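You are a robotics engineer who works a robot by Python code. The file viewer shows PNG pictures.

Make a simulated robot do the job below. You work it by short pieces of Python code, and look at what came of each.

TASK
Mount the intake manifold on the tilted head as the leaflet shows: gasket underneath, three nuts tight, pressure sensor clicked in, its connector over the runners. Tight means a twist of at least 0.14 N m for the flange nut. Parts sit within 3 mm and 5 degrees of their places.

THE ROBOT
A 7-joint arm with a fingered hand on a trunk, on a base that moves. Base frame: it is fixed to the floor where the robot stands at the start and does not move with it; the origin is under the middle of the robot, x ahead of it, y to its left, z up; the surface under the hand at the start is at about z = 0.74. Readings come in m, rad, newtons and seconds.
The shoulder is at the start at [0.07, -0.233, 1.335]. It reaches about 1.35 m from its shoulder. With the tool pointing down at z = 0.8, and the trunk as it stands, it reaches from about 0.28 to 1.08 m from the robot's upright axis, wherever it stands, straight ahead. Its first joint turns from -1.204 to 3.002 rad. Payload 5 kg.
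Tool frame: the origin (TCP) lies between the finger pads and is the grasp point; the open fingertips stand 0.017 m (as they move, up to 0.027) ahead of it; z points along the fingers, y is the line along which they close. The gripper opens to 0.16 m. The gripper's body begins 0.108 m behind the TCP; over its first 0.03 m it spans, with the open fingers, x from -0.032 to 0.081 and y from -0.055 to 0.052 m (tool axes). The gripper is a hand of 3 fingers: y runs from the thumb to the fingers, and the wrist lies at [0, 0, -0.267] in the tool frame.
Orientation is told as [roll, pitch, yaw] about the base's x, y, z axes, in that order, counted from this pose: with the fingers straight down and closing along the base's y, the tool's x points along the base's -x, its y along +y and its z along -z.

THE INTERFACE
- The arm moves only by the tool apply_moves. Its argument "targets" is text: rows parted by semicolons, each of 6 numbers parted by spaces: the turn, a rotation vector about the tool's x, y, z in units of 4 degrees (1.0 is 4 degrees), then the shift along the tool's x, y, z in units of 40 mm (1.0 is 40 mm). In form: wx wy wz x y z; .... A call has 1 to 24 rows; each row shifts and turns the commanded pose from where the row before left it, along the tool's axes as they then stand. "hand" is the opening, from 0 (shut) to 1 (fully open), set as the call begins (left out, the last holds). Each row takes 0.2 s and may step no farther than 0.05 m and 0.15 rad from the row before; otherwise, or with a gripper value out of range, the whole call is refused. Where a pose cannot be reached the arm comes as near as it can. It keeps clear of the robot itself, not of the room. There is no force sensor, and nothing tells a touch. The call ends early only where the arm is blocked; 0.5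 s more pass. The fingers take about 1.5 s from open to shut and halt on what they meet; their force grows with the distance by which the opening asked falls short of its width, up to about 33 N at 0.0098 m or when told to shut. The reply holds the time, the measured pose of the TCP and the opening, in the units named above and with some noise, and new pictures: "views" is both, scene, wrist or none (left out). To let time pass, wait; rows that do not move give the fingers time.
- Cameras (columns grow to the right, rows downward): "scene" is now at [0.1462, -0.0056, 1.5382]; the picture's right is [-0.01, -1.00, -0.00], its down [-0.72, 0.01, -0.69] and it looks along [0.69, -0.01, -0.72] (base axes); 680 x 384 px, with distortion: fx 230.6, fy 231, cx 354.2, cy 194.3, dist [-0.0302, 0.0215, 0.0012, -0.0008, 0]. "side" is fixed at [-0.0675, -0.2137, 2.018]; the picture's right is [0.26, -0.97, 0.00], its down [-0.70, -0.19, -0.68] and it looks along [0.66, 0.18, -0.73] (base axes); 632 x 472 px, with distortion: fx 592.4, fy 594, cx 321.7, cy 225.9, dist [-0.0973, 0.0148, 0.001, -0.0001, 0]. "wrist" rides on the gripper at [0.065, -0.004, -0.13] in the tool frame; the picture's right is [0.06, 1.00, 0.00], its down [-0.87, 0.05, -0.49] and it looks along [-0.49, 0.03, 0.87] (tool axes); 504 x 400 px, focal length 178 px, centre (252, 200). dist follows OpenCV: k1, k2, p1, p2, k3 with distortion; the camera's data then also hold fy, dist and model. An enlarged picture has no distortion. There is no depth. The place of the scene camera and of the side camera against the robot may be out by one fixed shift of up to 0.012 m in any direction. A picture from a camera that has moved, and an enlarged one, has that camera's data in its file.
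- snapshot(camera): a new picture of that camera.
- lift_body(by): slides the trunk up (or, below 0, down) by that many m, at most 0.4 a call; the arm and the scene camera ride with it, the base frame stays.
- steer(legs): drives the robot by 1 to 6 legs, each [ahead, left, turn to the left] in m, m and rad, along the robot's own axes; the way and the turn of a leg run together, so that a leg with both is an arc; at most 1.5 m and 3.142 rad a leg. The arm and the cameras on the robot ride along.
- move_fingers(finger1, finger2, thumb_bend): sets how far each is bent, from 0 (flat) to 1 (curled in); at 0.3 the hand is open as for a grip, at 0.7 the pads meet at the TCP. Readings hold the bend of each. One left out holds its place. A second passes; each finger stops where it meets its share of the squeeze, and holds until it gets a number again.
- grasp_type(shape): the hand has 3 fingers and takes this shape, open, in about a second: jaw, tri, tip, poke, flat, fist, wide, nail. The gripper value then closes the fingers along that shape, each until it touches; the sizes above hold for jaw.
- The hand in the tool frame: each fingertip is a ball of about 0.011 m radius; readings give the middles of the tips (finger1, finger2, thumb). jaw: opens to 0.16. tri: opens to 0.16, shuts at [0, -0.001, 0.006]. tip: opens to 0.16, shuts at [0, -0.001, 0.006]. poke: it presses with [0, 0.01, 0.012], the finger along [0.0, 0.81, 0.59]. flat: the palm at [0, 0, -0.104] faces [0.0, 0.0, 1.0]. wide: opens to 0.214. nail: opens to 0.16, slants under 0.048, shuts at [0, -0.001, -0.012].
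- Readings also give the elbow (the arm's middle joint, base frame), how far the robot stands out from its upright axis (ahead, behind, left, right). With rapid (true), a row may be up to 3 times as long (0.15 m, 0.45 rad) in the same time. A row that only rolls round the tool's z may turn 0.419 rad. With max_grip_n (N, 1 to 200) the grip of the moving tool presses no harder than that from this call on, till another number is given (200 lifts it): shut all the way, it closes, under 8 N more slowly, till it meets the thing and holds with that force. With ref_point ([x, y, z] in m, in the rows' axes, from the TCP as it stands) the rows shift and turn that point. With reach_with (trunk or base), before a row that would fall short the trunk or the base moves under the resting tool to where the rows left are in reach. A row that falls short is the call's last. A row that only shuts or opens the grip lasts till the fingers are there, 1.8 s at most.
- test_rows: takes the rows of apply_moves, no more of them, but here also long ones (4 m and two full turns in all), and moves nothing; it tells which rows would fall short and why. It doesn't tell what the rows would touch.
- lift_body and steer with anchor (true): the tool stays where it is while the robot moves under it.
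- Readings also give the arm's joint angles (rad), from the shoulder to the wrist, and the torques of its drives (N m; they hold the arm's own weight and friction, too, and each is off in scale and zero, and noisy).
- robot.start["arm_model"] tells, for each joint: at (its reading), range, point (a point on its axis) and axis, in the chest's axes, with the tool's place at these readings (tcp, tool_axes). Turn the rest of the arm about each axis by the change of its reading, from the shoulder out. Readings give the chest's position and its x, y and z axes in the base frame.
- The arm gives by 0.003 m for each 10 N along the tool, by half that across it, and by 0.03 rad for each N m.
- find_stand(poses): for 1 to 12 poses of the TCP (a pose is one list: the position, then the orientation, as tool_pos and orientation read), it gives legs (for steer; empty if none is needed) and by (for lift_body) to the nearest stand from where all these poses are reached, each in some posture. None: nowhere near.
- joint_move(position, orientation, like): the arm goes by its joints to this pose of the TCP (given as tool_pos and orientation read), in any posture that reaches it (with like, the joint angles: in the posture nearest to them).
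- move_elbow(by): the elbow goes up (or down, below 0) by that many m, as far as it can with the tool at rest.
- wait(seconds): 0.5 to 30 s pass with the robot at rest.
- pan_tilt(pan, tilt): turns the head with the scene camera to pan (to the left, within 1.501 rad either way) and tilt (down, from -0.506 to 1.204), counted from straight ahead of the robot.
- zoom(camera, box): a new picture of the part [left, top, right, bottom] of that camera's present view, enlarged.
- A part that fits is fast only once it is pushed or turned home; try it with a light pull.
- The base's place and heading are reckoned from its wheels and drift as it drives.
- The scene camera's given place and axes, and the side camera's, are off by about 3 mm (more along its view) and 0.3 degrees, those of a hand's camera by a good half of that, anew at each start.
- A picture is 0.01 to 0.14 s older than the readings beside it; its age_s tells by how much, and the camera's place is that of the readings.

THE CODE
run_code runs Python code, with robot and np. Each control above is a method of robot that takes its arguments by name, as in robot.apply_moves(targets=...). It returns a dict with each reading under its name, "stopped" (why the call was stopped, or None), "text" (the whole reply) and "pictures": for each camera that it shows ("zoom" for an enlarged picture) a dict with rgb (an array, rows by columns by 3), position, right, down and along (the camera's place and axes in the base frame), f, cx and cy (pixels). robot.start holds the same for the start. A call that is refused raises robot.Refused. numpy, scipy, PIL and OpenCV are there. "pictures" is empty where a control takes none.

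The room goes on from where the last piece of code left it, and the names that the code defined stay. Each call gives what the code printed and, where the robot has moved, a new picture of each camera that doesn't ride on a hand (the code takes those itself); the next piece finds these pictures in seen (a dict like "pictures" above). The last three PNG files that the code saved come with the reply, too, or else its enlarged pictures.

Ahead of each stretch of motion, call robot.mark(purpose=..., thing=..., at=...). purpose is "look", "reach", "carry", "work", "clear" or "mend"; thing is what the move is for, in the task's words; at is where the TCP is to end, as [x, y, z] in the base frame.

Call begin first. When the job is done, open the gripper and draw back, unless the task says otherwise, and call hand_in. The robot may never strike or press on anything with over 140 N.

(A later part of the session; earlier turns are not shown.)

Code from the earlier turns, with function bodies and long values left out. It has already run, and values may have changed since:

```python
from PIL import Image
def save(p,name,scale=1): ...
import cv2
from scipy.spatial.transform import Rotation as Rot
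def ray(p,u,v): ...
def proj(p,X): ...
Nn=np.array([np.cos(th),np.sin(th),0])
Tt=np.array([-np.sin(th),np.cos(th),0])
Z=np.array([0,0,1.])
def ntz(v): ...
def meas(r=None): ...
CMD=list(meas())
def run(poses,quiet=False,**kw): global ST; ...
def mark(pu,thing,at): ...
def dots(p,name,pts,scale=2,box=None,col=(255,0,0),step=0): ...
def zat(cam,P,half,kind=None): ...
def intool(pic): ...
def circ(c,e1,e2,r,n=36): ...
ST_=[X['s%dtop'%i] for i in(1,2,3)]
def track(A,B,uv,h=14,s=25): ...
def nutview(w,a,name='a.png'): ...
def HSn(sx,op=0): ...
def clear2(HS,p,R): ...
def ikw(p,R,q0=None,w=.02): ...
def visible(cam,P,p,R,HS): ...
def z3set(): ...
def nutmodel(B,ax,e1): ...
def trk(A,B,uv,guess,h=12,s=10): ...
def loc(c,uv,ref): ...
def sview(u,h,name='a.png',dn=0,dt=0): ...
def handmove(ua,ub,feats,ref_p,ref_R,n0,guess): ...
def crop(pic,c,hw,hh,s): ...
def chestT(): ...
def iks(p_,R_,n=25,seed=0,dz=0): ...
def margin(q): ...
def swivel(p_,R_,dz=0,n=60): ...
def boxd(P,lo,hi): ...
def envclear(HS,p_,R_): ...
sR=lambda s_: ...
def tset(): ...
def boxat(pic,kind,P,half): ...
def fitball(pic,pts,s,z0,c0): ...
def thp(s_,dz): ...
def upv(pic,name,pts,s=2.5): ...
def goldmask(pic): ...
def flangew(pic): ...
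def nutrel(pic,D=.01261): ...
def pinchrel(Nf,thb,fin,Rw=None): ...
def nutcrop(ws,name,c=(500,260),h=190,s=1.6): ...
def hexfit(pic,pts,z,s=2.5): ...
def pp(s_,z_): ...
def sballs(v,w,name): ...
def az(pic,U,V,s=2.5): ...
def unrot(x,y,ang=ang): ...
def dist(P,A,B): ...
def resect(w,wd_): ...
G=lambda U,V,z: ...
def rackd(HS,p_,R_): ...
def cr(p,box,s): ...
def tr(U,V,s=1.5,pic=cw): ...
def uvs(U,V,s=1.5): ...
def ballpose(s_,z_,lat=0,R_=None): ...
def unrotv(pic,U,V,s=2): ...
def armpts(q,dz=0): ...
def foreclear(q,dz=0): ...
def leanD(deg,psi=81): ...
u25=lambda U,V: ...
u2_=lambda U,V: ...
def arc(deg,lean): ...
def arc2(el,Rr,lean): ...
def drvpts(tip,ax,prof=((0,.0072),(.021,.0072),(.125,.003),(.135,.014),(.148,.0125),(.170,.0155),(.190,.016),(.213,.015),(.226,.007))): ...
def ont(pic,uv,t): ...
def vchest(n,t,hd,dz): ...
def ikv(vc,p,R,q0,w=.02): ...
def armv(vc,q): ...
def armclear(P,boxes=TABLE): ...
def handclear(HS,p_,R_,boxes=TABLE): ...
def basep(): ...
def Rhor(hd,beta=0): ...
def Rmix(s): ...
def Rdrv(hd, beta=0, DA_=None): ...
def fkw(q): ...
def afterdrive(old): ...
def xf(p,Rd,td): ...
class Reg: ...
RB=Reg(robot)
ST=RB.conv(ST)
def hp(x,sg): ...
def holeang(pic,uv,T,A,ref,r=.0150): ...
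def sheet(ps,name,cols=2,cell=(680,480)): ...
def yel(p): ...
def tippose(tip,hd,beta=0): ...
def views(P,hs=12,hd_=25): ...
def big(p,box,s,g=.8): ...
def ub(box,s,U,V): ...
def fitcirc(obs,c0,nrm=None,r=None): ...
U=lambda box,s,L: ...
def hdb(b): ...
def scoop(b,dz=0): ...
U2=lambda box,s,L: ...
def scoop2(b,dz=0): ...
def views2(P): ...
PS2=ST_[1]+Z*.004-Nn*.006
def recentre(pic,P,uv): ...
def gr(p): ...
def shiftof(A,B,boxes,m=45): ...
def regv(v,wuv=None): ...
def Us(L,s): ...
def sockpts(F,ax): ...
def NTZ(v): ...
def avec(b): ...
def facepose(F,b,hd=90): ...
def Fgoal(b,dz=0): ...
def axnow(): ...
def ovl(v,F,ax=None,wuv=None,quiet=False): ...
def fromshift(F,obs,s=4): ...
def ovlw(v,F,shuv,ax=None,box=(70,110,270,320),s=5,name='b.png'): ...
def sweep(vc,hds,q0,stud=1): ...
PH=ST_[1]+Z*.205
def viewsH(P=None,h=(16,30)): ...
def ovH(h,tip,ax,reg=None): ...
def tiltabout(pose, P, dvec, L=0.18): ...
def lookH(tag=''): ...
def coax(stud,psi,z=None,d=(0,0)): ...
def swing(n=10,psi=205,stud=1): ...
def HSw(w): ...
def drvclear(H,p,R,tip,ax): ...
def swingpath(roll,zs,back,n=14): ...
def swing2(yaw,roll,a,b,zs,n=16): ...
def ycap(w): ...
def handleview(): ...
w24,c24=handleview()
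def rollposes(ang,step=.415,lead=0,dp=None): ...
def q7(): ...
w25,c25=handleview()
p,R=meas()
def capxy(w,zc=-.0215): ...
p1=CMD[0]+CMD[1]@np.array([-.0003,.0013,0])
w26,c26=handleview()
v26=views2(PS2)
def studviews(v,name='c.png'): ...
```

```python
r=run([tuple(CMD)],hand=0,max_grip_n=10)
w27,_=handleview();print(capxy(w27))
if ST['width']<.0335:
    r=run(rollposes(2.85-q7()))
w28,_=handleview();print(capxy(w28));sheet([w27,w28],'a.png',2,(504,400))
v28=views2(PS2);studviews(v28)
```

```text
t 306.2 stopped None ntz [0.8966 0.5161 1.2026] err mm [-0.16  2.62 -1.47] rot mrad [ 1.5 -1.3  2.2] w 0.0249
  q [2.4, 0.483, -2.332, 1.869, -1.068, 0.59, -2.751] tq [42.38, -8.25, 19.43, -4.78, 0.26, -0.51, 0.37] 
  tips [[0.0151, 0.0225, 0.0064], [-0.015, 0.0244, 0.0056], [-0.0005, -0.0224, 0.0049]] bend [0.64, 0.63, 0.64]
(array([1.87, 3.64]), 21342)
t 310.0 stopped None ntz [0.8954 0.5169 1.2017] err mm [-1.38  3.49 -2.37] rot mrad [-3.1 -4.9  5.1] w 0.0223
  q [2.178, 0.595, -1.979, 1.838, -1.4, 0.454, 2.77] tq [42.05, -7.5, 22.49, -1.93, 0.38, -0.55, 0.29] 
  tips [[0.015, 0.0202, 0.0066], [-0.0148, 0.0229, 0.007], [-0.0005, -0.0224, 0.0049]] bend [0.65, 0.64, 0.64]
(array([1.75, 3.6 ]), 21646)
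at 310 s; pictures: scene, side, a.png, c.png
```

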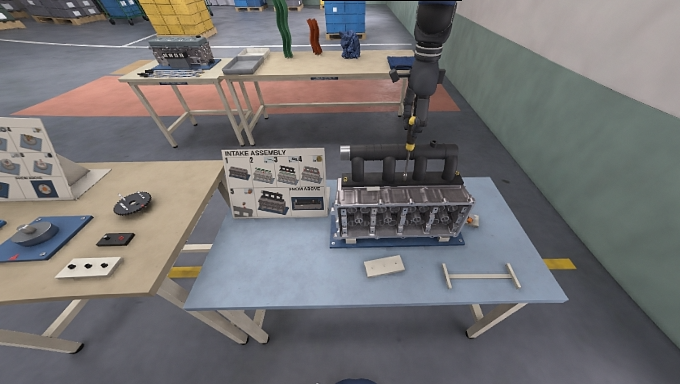

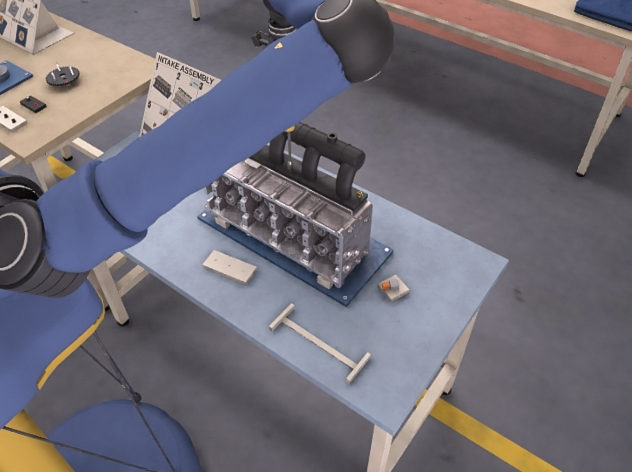

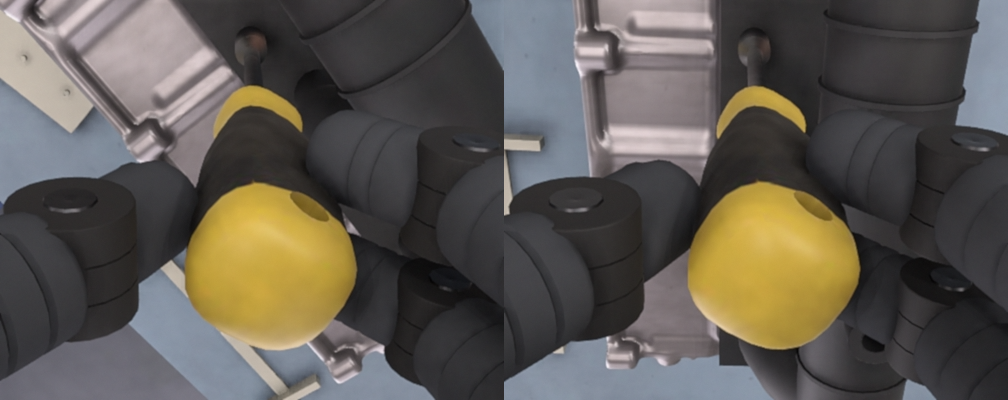

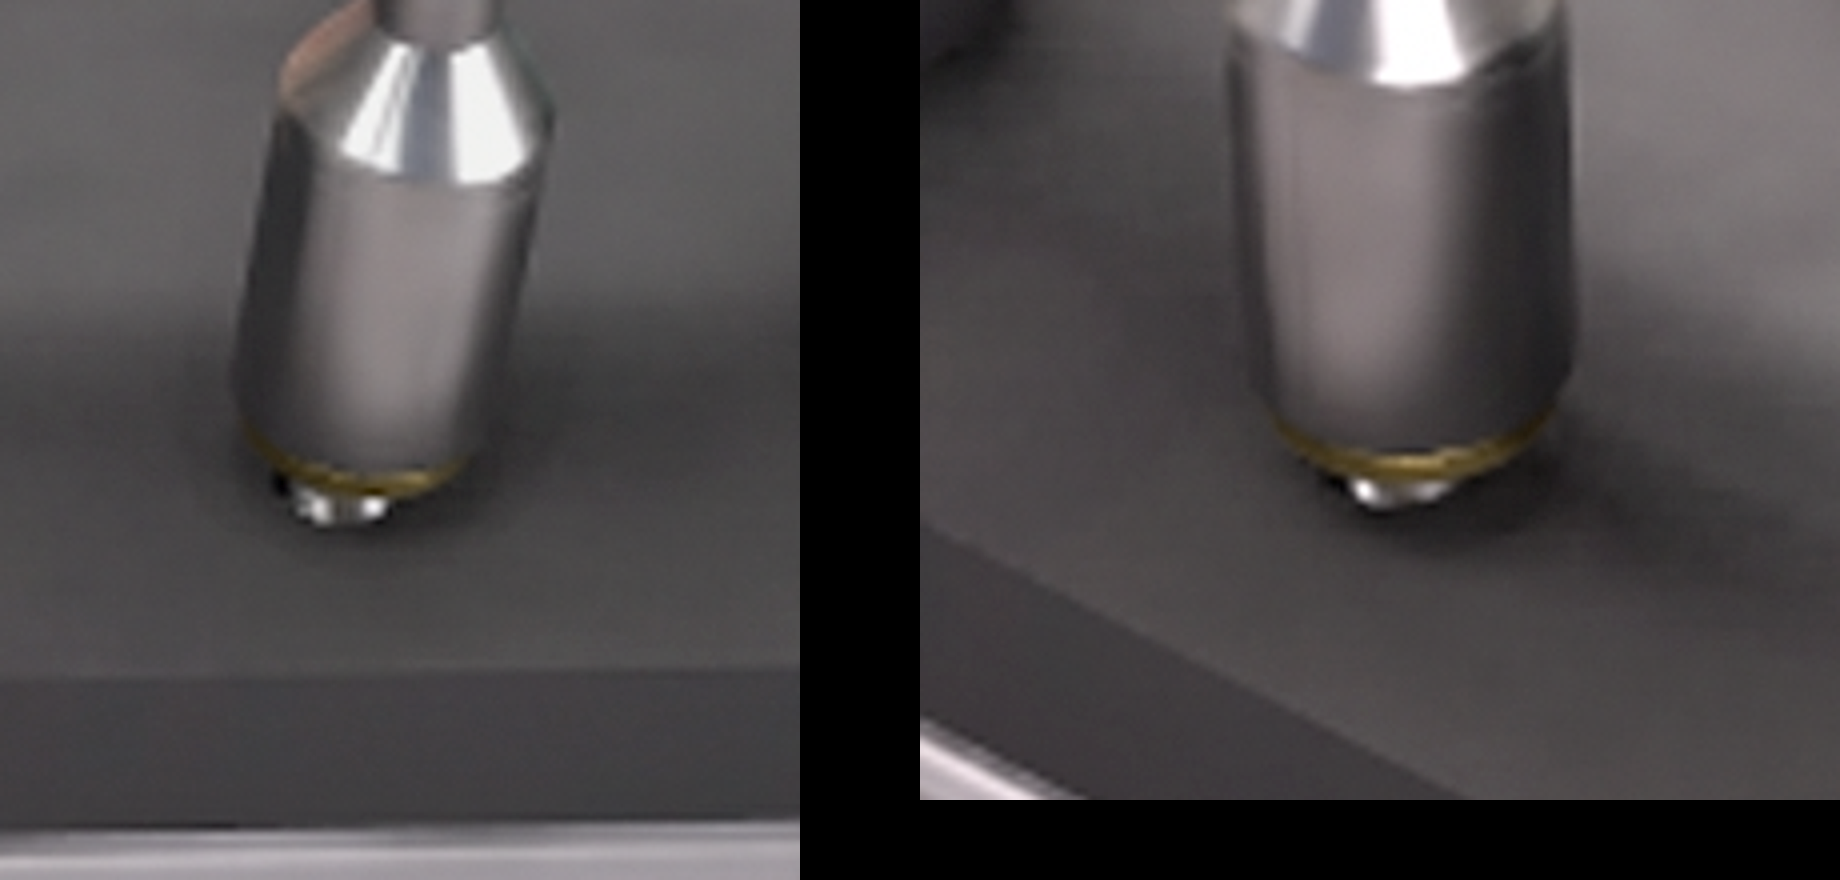

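```python
LOG=[]
def snapstud(P=None):
    P=PS2 if P is None else P
    return zat('scene',P,10),None,zat('side',P,20)
def windback(to=-2.85,op=.05):
    r=run(rollposes(to-q7(),lead=1),hand=op/.16,quiet=True);w,_=handleview();c=capxy(w)
    print('  back: t %.1f q7 %.2f w %.4f cap'%(ST['clock'],q7(),ST['width']),c,r['stopped'],'tq7',ST['joint torques'][6]);return w,c[0]
def stroke(to=2.85,F=10,ang=None):
    r=run(rollposes((to-q7()) if ang is None else ang,lead=1),hand=0,max_grip_n=F,quiet=True);w,_=handleview();c=capxy(w)
    print('  turn: t %.1f q7 %.2f w %.4f cap'%(ST['clock'],q7(),ST['width']),c,r['stopped'],'tq',ST['joint torques'][4:],'err',(ntz(meas()[0]-CMD[0])*1e3).round(1));return w,c[0]
ws=[]
for k in range(2):
    w,c=windback();ws.append(w)
    if np.hypot(c[0]-1.5,c[1])>4: print('off centre');break
    w,c=stroke();ws.append(w)
sheet(ws,'a.png',2,(504,400));v29=snapstud();studviews(v29)
```

```text
back: t 314.9 q7 -2.68 w 0.0488 cap (array([ 1.76, -0.04]), 21614) None tq7 0.39
  turn: t 320.3 q7 2.67 w 0.0247 cap (array([1.16, 2.35]), 22090) None tq [0.29, -0.59, 0.34] err [-1.9  2.9 -1.6]
  back: t 324.8 q7 -2.68 w 0.0498 cap (array([ 3.34, -0.51]), 21054) None tq7 0.1
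  turn: t 329.3 q7 2.68 w 0.0229 cap (array([3.54, 2.76]), 21166) None tq [0.03, -0.44, 0.39] err [-2.1  1.1 -2.8]
at 329 s; pictures: scene, side, a.png, c.png
```

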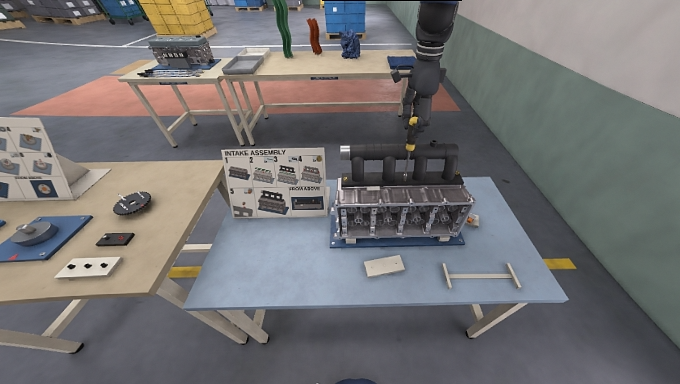

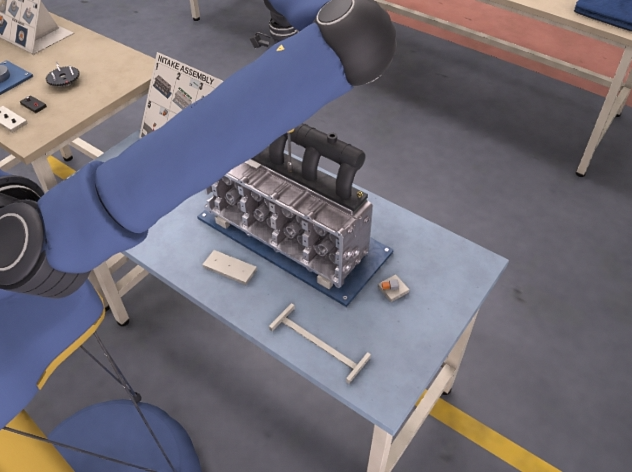

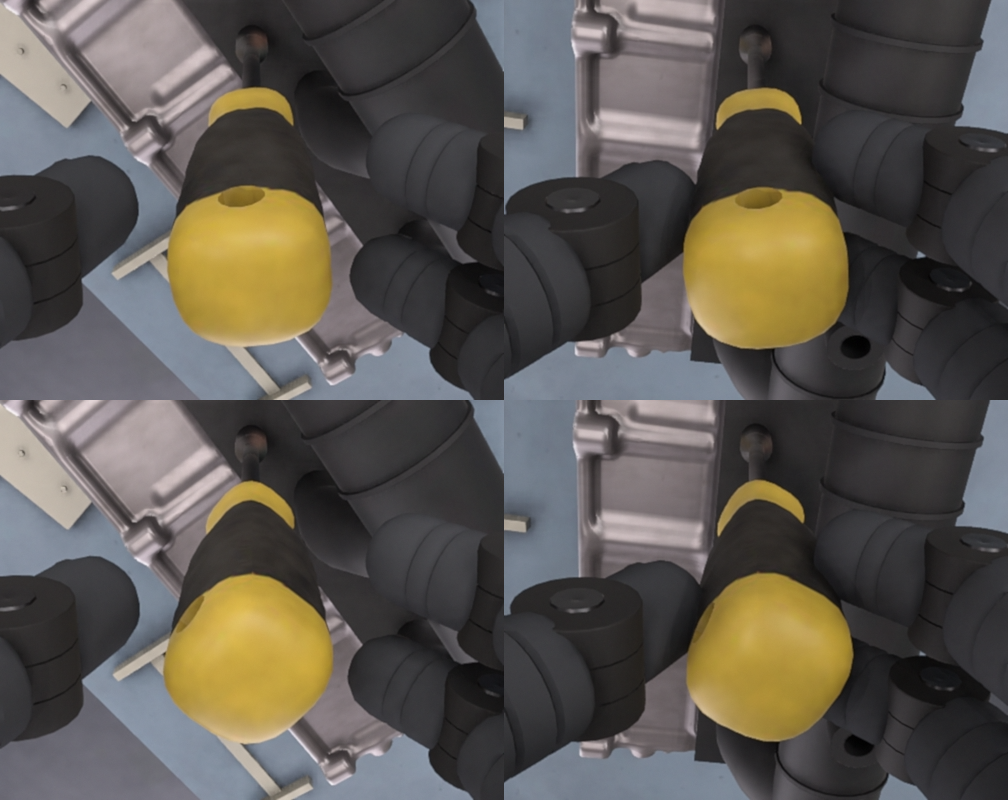

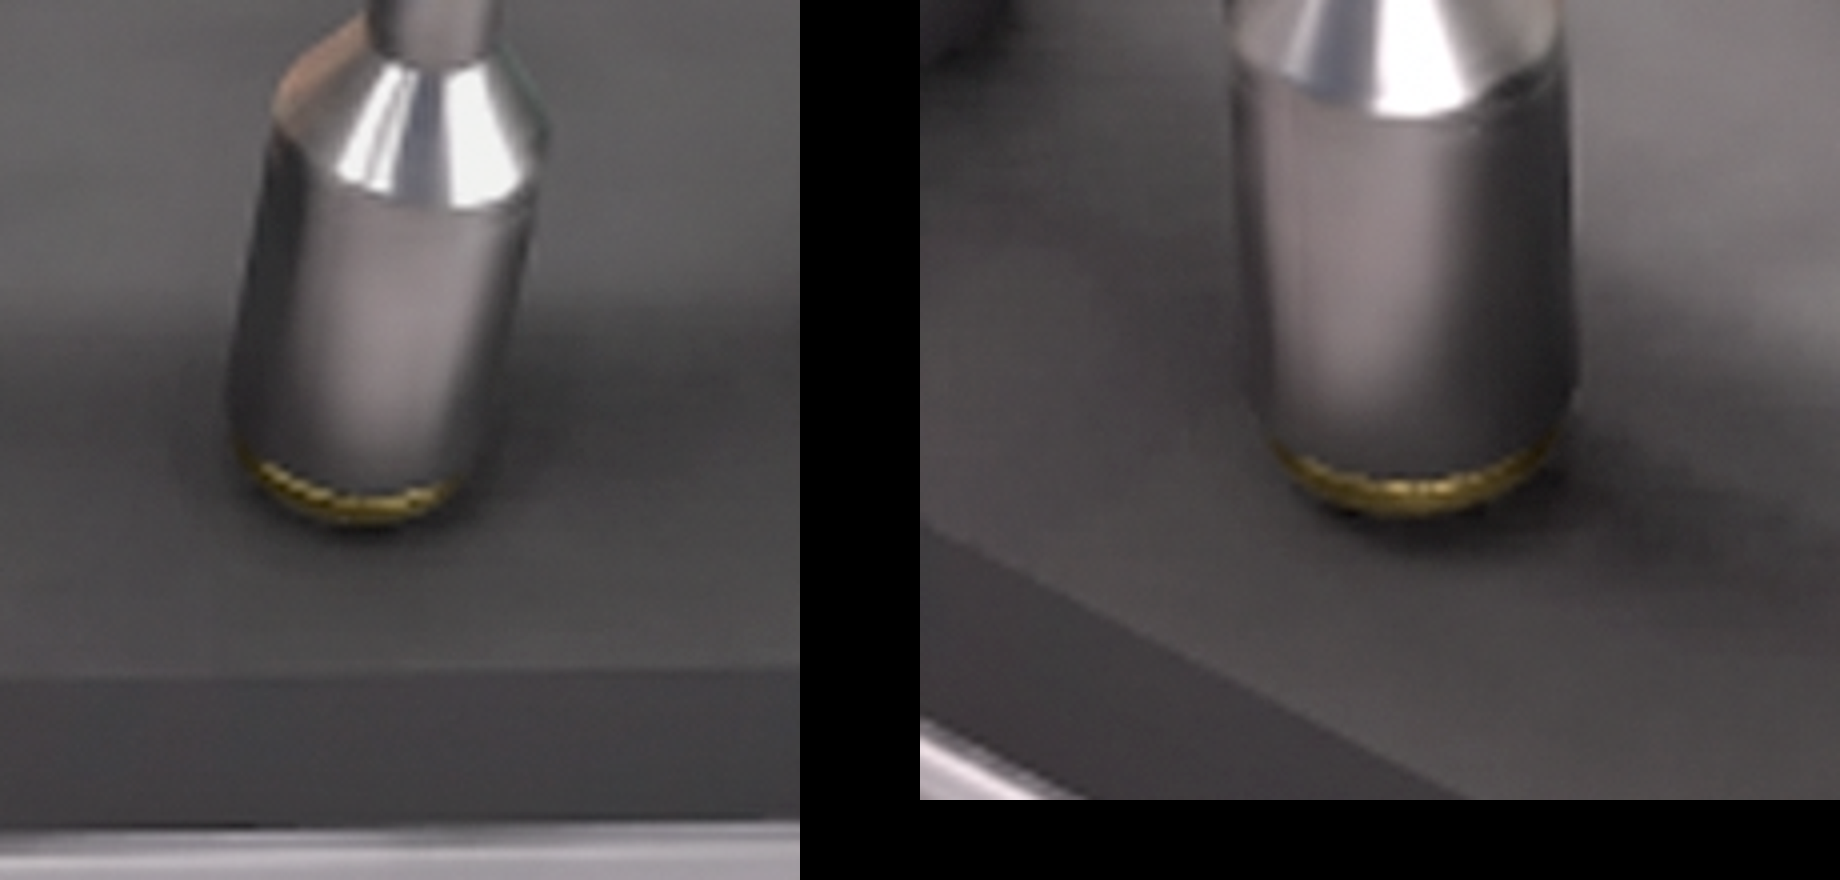

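```python
ws=[]
for k in range(2):
    w,c=windback();ws.append(w)
    if np.hypot(c[0]-3,c[1])>4: print('off centre');break
    w,c=stroke();ws.append(w)
sheet(ws,'a.png',2,(504,400));v30=snapstud()
def seatview(v,st=1,name='c.png',reg=True):
    a,_,s=regv(v) if reg else v
    pts=circ(ST_[st]-Z*.0101,Nn,Tt,.0066,40)
    ims=[]
    for p in (a,s):
        u,vv=proj(p,ST_[st]-Z*.004);dots(p,'t0.png',pts,5,(int(u)-70,int(vv)-70,int(u)+70,int(vv)+70));ims.append(Image.open('t0.png').copy())
    sheet(ims,name,2,(700,700))
seatview(v30)
def tq7(n=12):
    T=np.array([RB.zoom(camera='wrist',box=[240,190,264,210])['joint torques'] for i in range(n)]);return T[:,6].mean().round(3),(T[:,6].std()/np.sqrt(n)).round(3),T[:,4:6].mean(0).round(2)
try: print(tq7())
except Exception as e: print('no torque from zoom',repr(e))
```

```text
back: t 334.1 q7 -2.68 w 0.0494 cap (array([3.59, 0.44]), 20606) None tq7 0.4
  turn: t 338.8 q7 2.68 w 0.0199 cap (array([3.54, 1.96]), 21124) None tq [0.27, -0.57, 0.44] err [-1.8  1.7 -1.6]
  back: t 343.5 q7 -2.69 w 0.0475 cap (array([4.59, 0.18]), 20546) None tq7 0.43
  turn: t 348.2 q7 2.69 w 0.0221 cap (array([3.71, 4.  ]), 21102) None tq [0.36, -0.41, 0.4] err [-2.2  3.9 -1.4]
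scene shift [[-0.76, 0.3, 0.94], [-1.4, 0.79, 0.98]]
no torque from zoom KeyError('joint torques')
at 348 s; pictures: scene, side, a.png, t0.png, c.png
```

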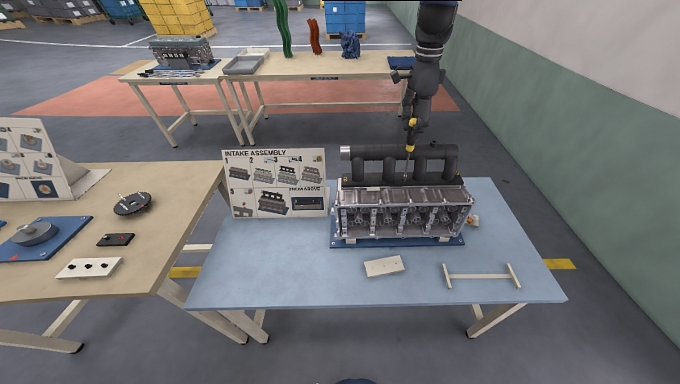

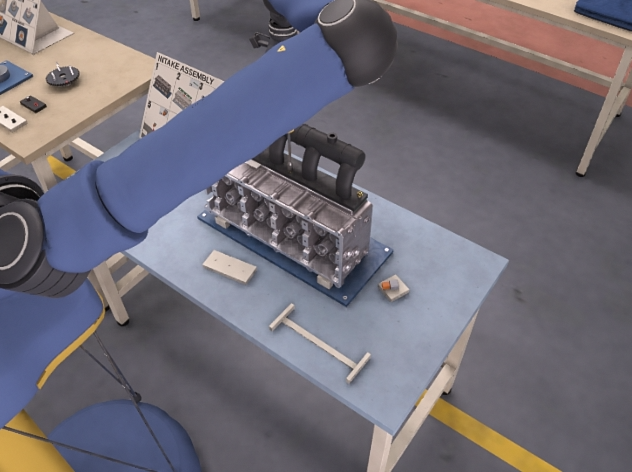

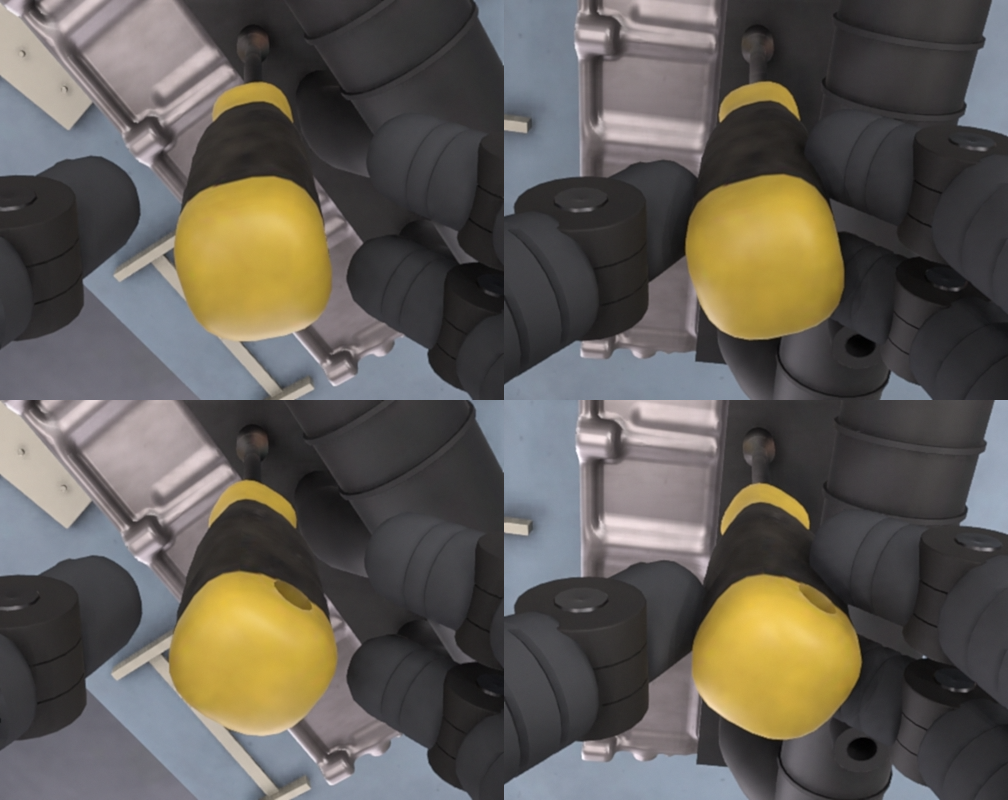

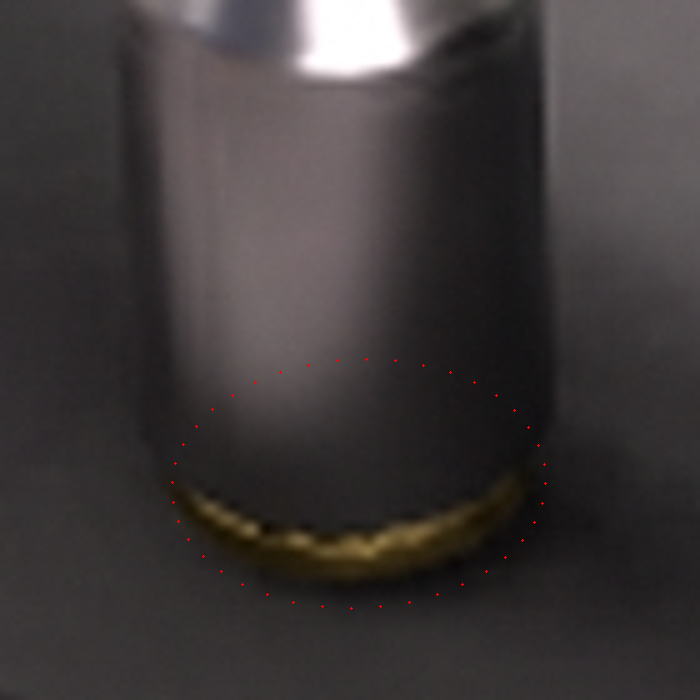

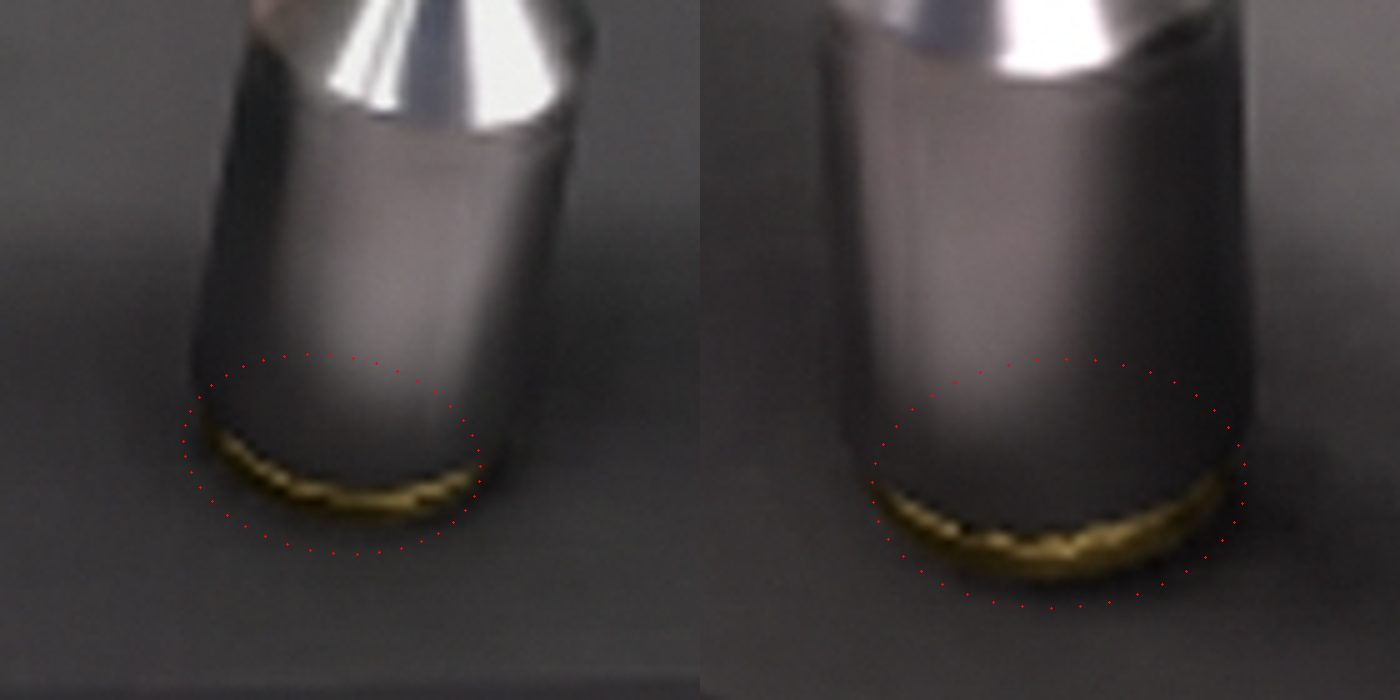

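```python
print([k for k in RB.snapshot(camera='wrist').keys()])
ws=[]
w,c=windback();ws.append(w)
w,c=stroke(F=8);ws.append(w)
sheet(ws,'a.png',2,(504,400));v31=snapstud();seatview(v31)
```

```text
['stopped', 'text', 'taken', 'pictures']
  back: t 352.9 q7 -2.68 w 0.0494 cap (array([ 4.57, -0.13]), 20400) None tq7 0.33
  turn: t 357.5 q7 2.68 w 0.0236 cap (array([0.77, 1.41]), 19142) None tq [0.02, -0.62, 0.44] err [-1.6  2.8 -1.8]
scene shift [[0.21, 0.77, 0.94], [-0.59, 1.48, 0.98]]
at 357 s; pictures: scene, side, a.png, t0.png, c.png
```

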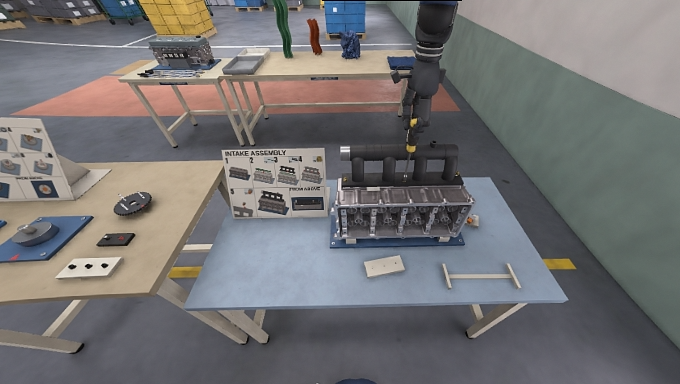

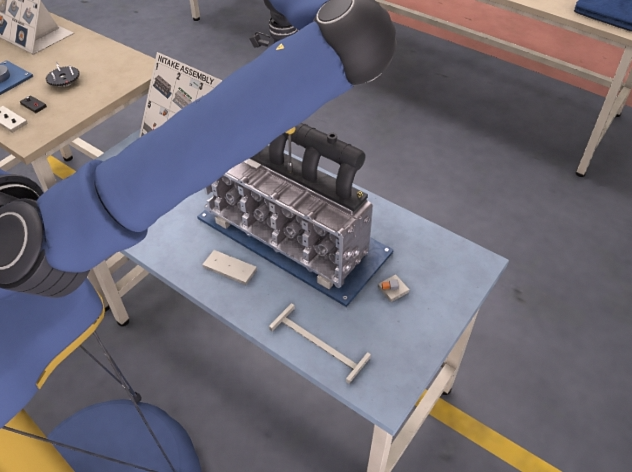

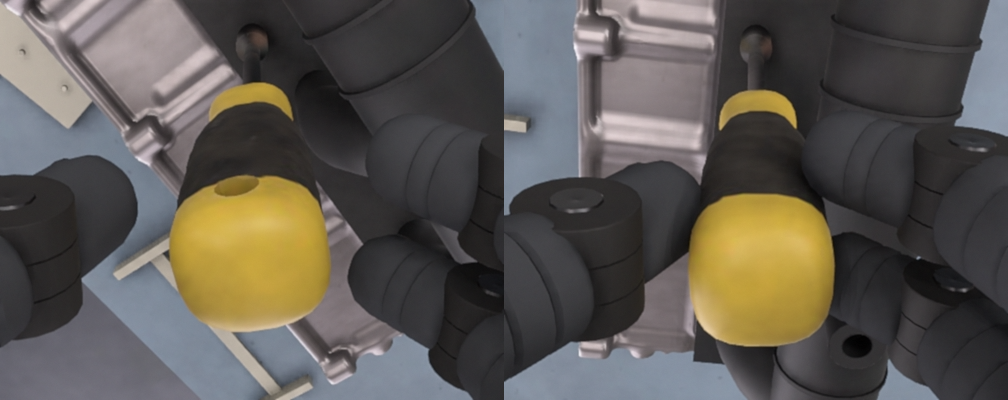

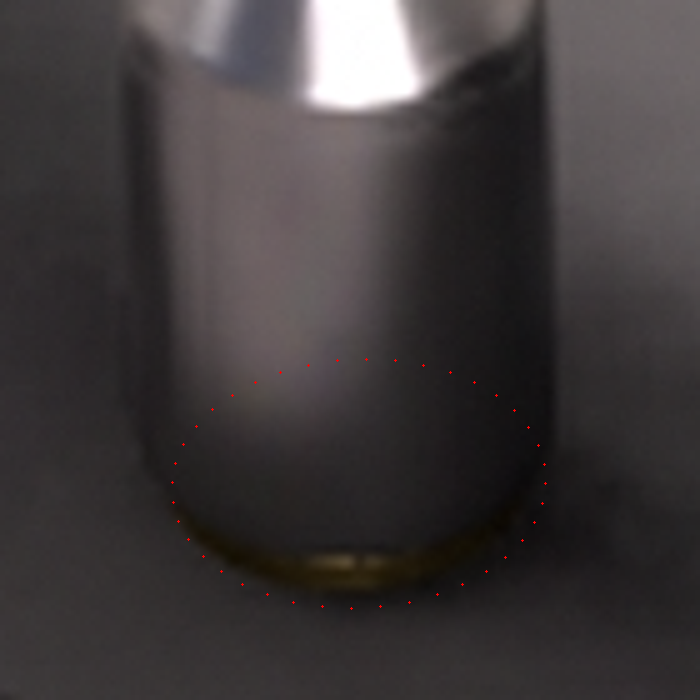

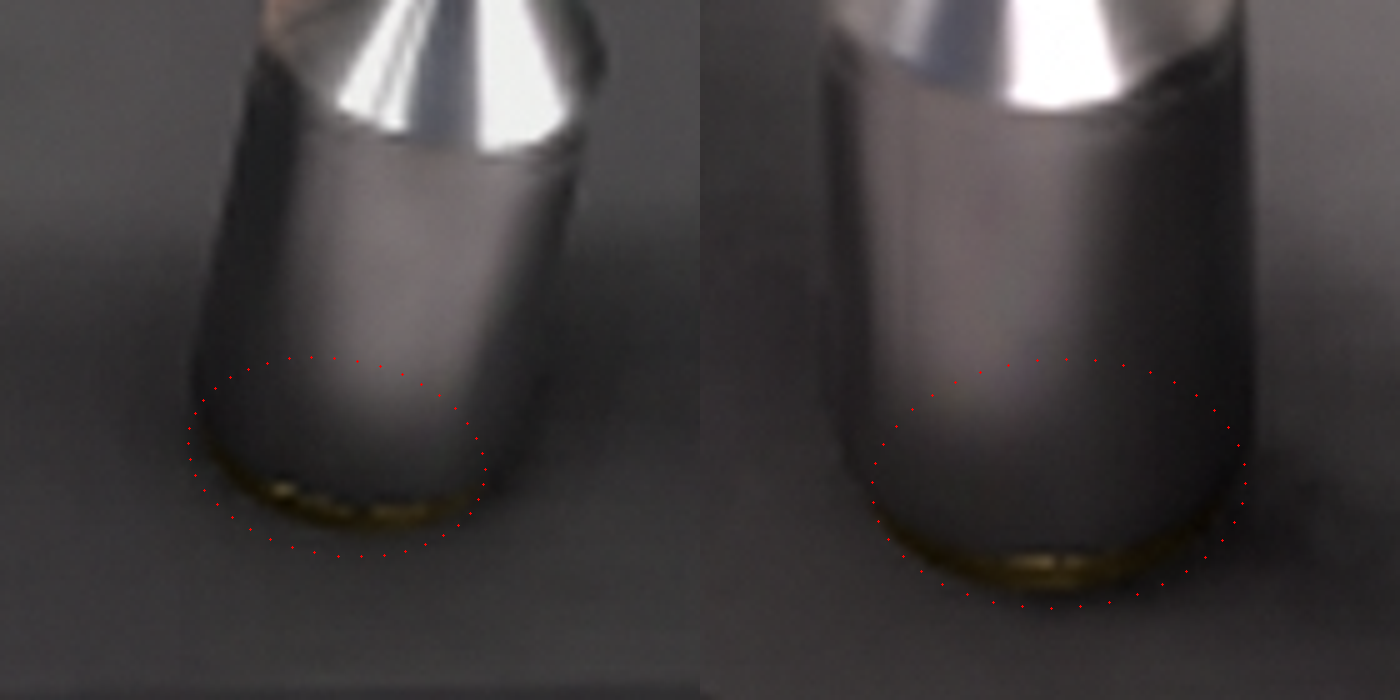

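```python
ws=[]
w,c=windback();ws.append(w)
def tighten(deg,F,n=3,first=False):
    r=run(rollposes(np.radians(deg),step=np.radians(deg)/n+1e-6,lead=1 if first else 0),hand=0,max_grip_n=F,quiet=True);w,_=handleview()
    e=Rot.from_matrix(CMD[1].T@meas()[1]).as_rotvec()*1e3
    print('  tighten: t %.1f q7 %.3f w %.4f cap'%(ST['clock'],q7(),ST['width']),capxy(w),r['stopped'],'tq',ST['joint torques'][4:],'rot err',e.round(1));return w
hs=[zat('scene',PH,16)]
ws.append(tighten(15,14,first=True));hs.append(zat('scene',PH,16))
ws.append(tighten(12,14));hs.append(zat('scene',PH,16))
sheet(ws,'a.png',3,(504,400));sheet(hs,'b.png',2,(680,385))
```

```text
back: t 362.0 q7 -2.68 w 0.0492 cap (array([ 4.66, -0.25]), 20169) None tq7 0.36
  tighten: t 364.1 q7 -2.496 w 0.0225 cap (array([4.41, 0.5 ]), 20045) None tq [0.14, -0.56, 0.39] rot err [ -4.9   6.  -17. ]
  tighten: t 365.1 q7 -2.323 w 0.0228 cap (array([4.13, 0.6 ]), 20288) None tq [-0.05, -0.6, 0.53] rot err [ -4.    3.  -17.5]
at 365 s; pictures: scene, side, a.png, b.png
```

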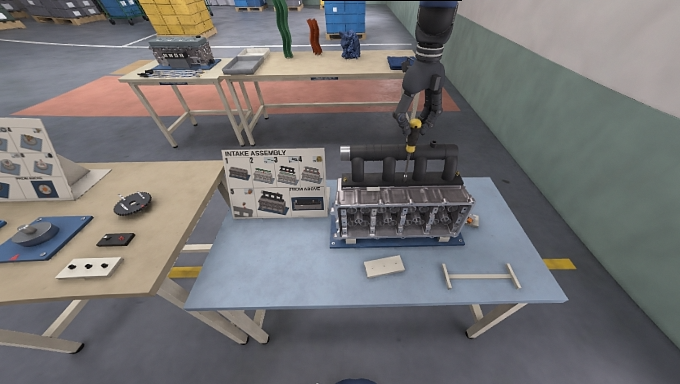

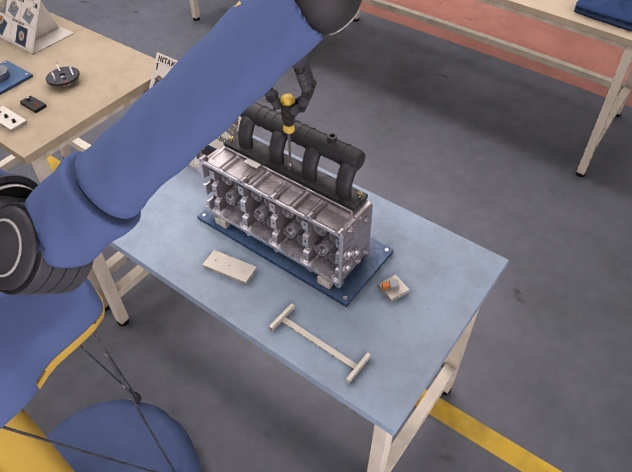

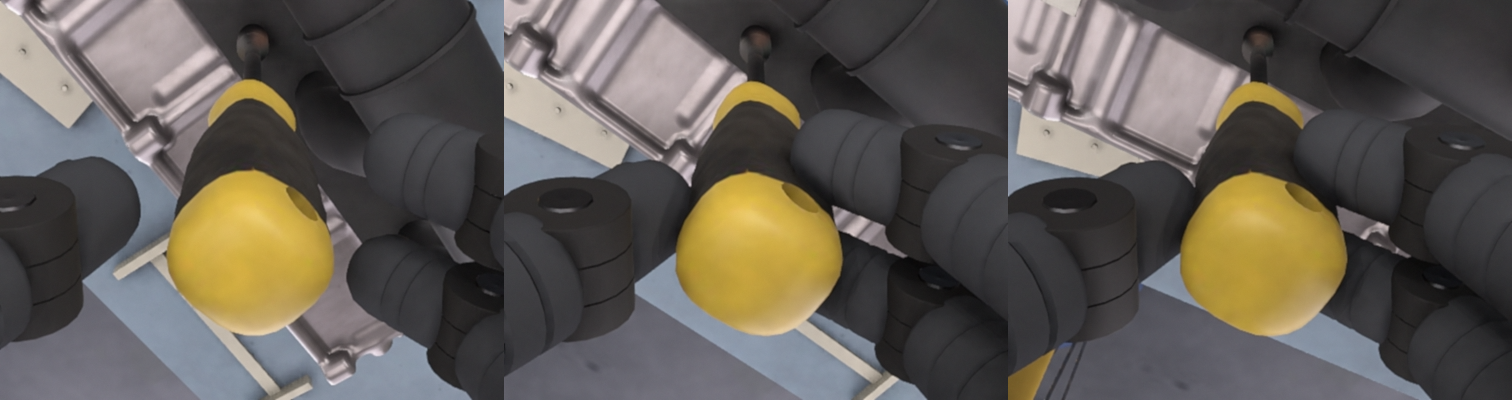

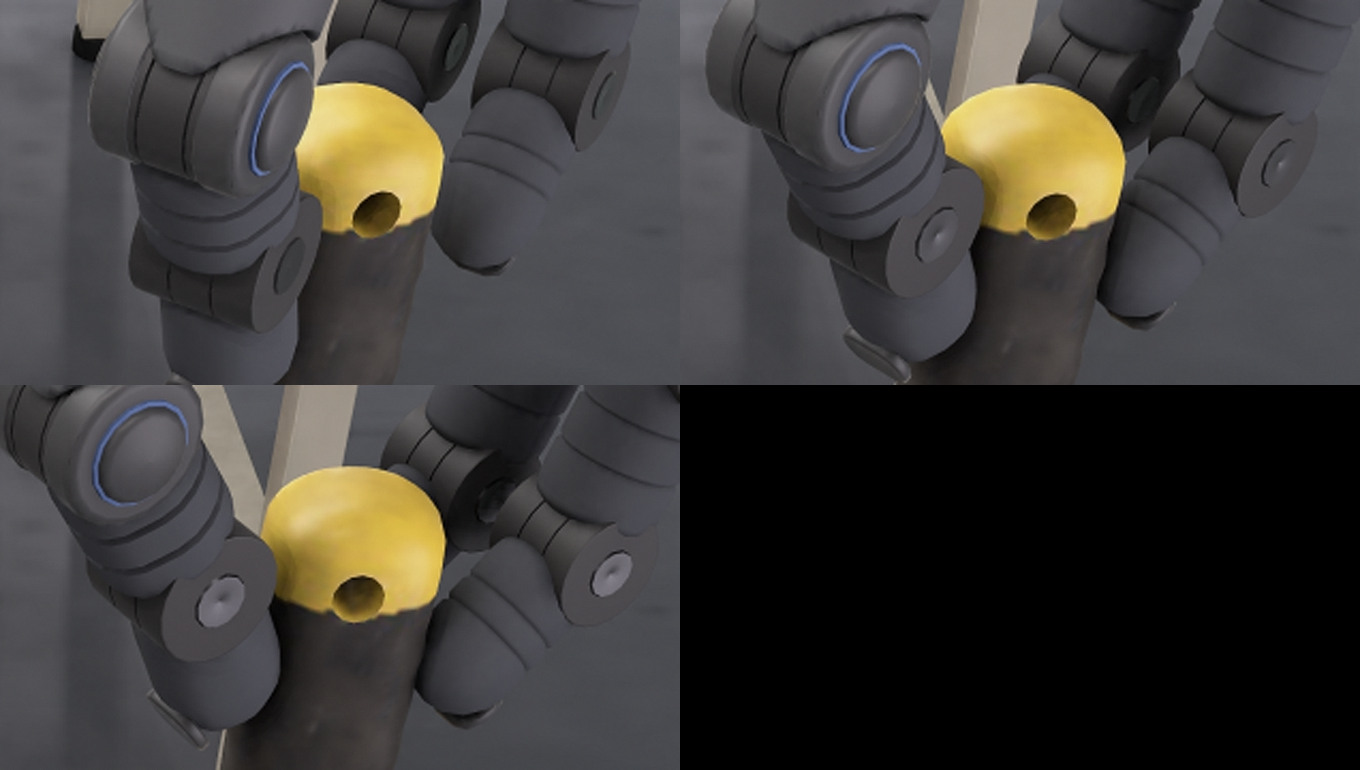

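```python
ws=[ws[-1]];hs=[hs[-1]]
for k in range(2):
    ws.append(tighten(15,14));hs.append(zat('scene',PH,16))
sheet(ws,'a.png',3,(504,400));sheet(hs,'b.png',2,(680,385))
```

```text
tighten: t 366.1 q7 -2.073 w 0.0228 cap (array([3.89, 0.59]), 20522) None tq [0.03, -0.22, 0.75] rot err [ -4.    3.  -22.1]
  tighten: t 367.7 q7 -1.824 w 0.0227 cap (array([3.78, 0.4 ]), 20491) None tq [-0.35, -0.38, 0.91] rot err [  0.    1.  -22.9]
at 368 s; pictures: scene, side, a.png, b.png
```

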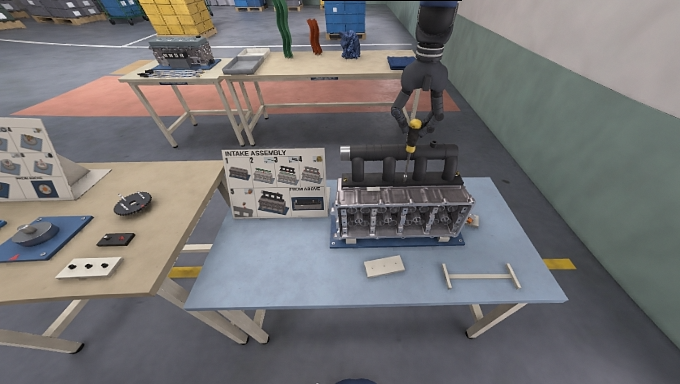

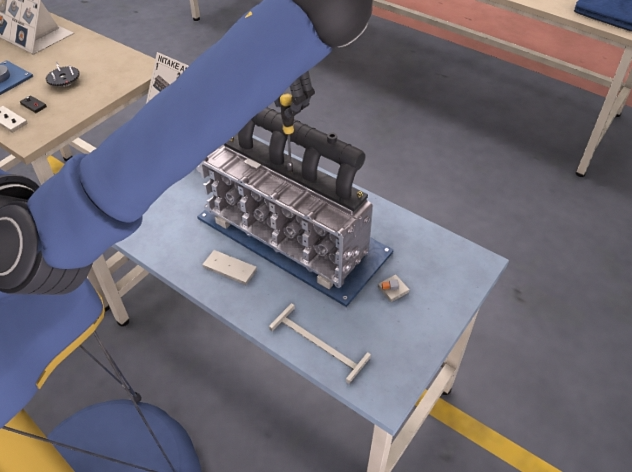

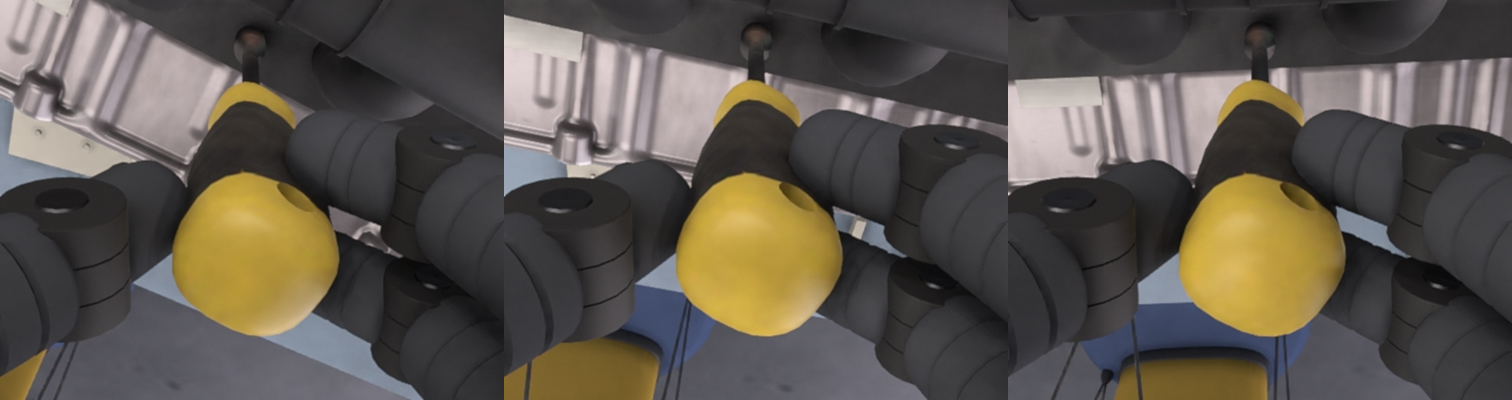

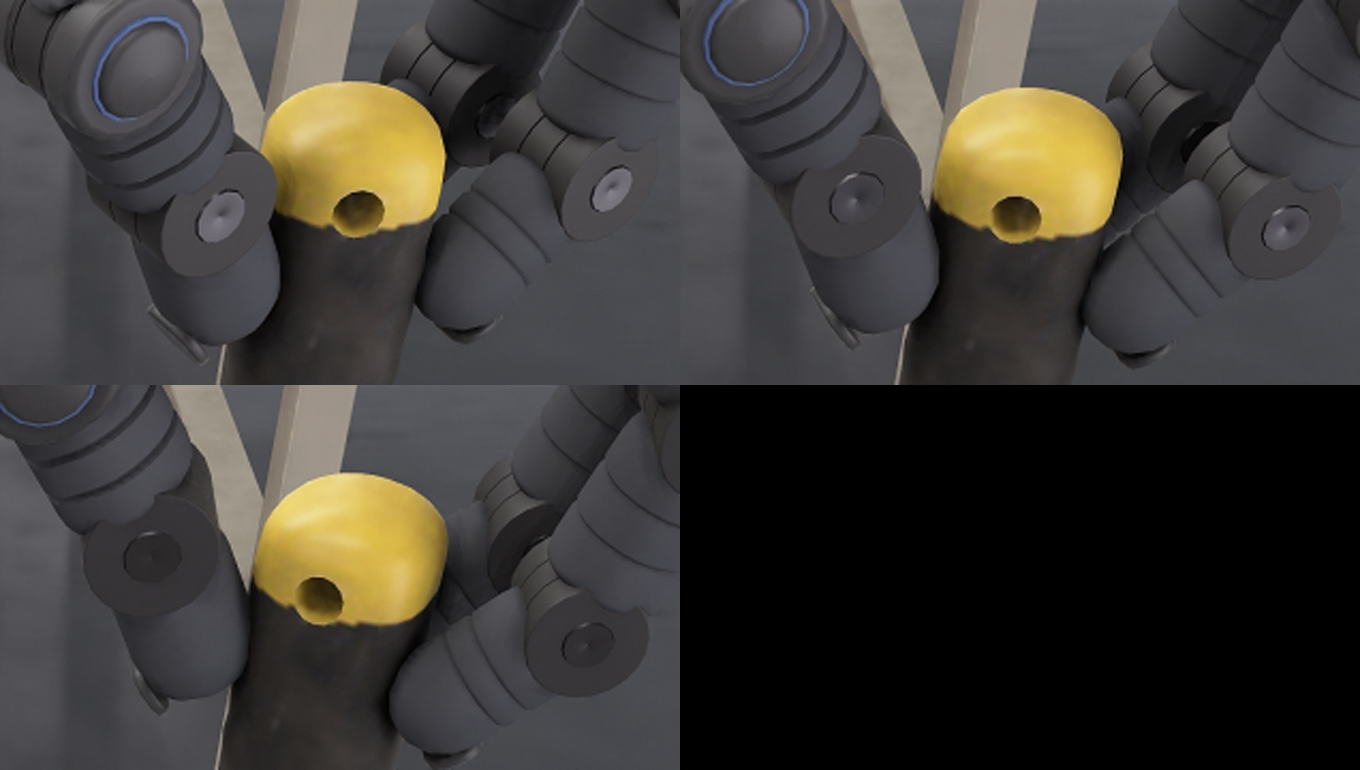

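```python
r=run([tuple(CMD)],hand=.044/.16)
w,c=handleview();print(capxy(w));hs=[hs[-1],zat('scene',PH,16)]
sheet(hs+[w],'b.png',3,(660,400))
n3=[zat('scene',ST_[2],6),zat('side',ST_[2],12)];n1=[zat('scene',ST_[0],6),zat('side',ST_[0],12)]
sheet(n3+n1,'a.png',2,(680,472))
```

```text
t 368.9 stopped None ntz [0.8939 0.5153 1.2024] err mm [-2.86  1.87 -1.67] rot mrad [0.1 1.  8.9] w 0.044
  q [2.313, 0.541, -2.19, 1.861, -1.211, 0.534, -1.81] tq [42.57, -7.17, 20.53, -4.16, 0.29, -0.53, 0.46] 
  tips [[0.0151, 0.0325, 0.006], [-0.0151, 0.0334, 0.0061], [-0.0004, -0.0347, 0.0053]] bend [0.59, 0.59, 0.59]
(array([ 5.05, -0.61]), 20912)
at 369 s; pictures: scene, side, b.png, a.png
```

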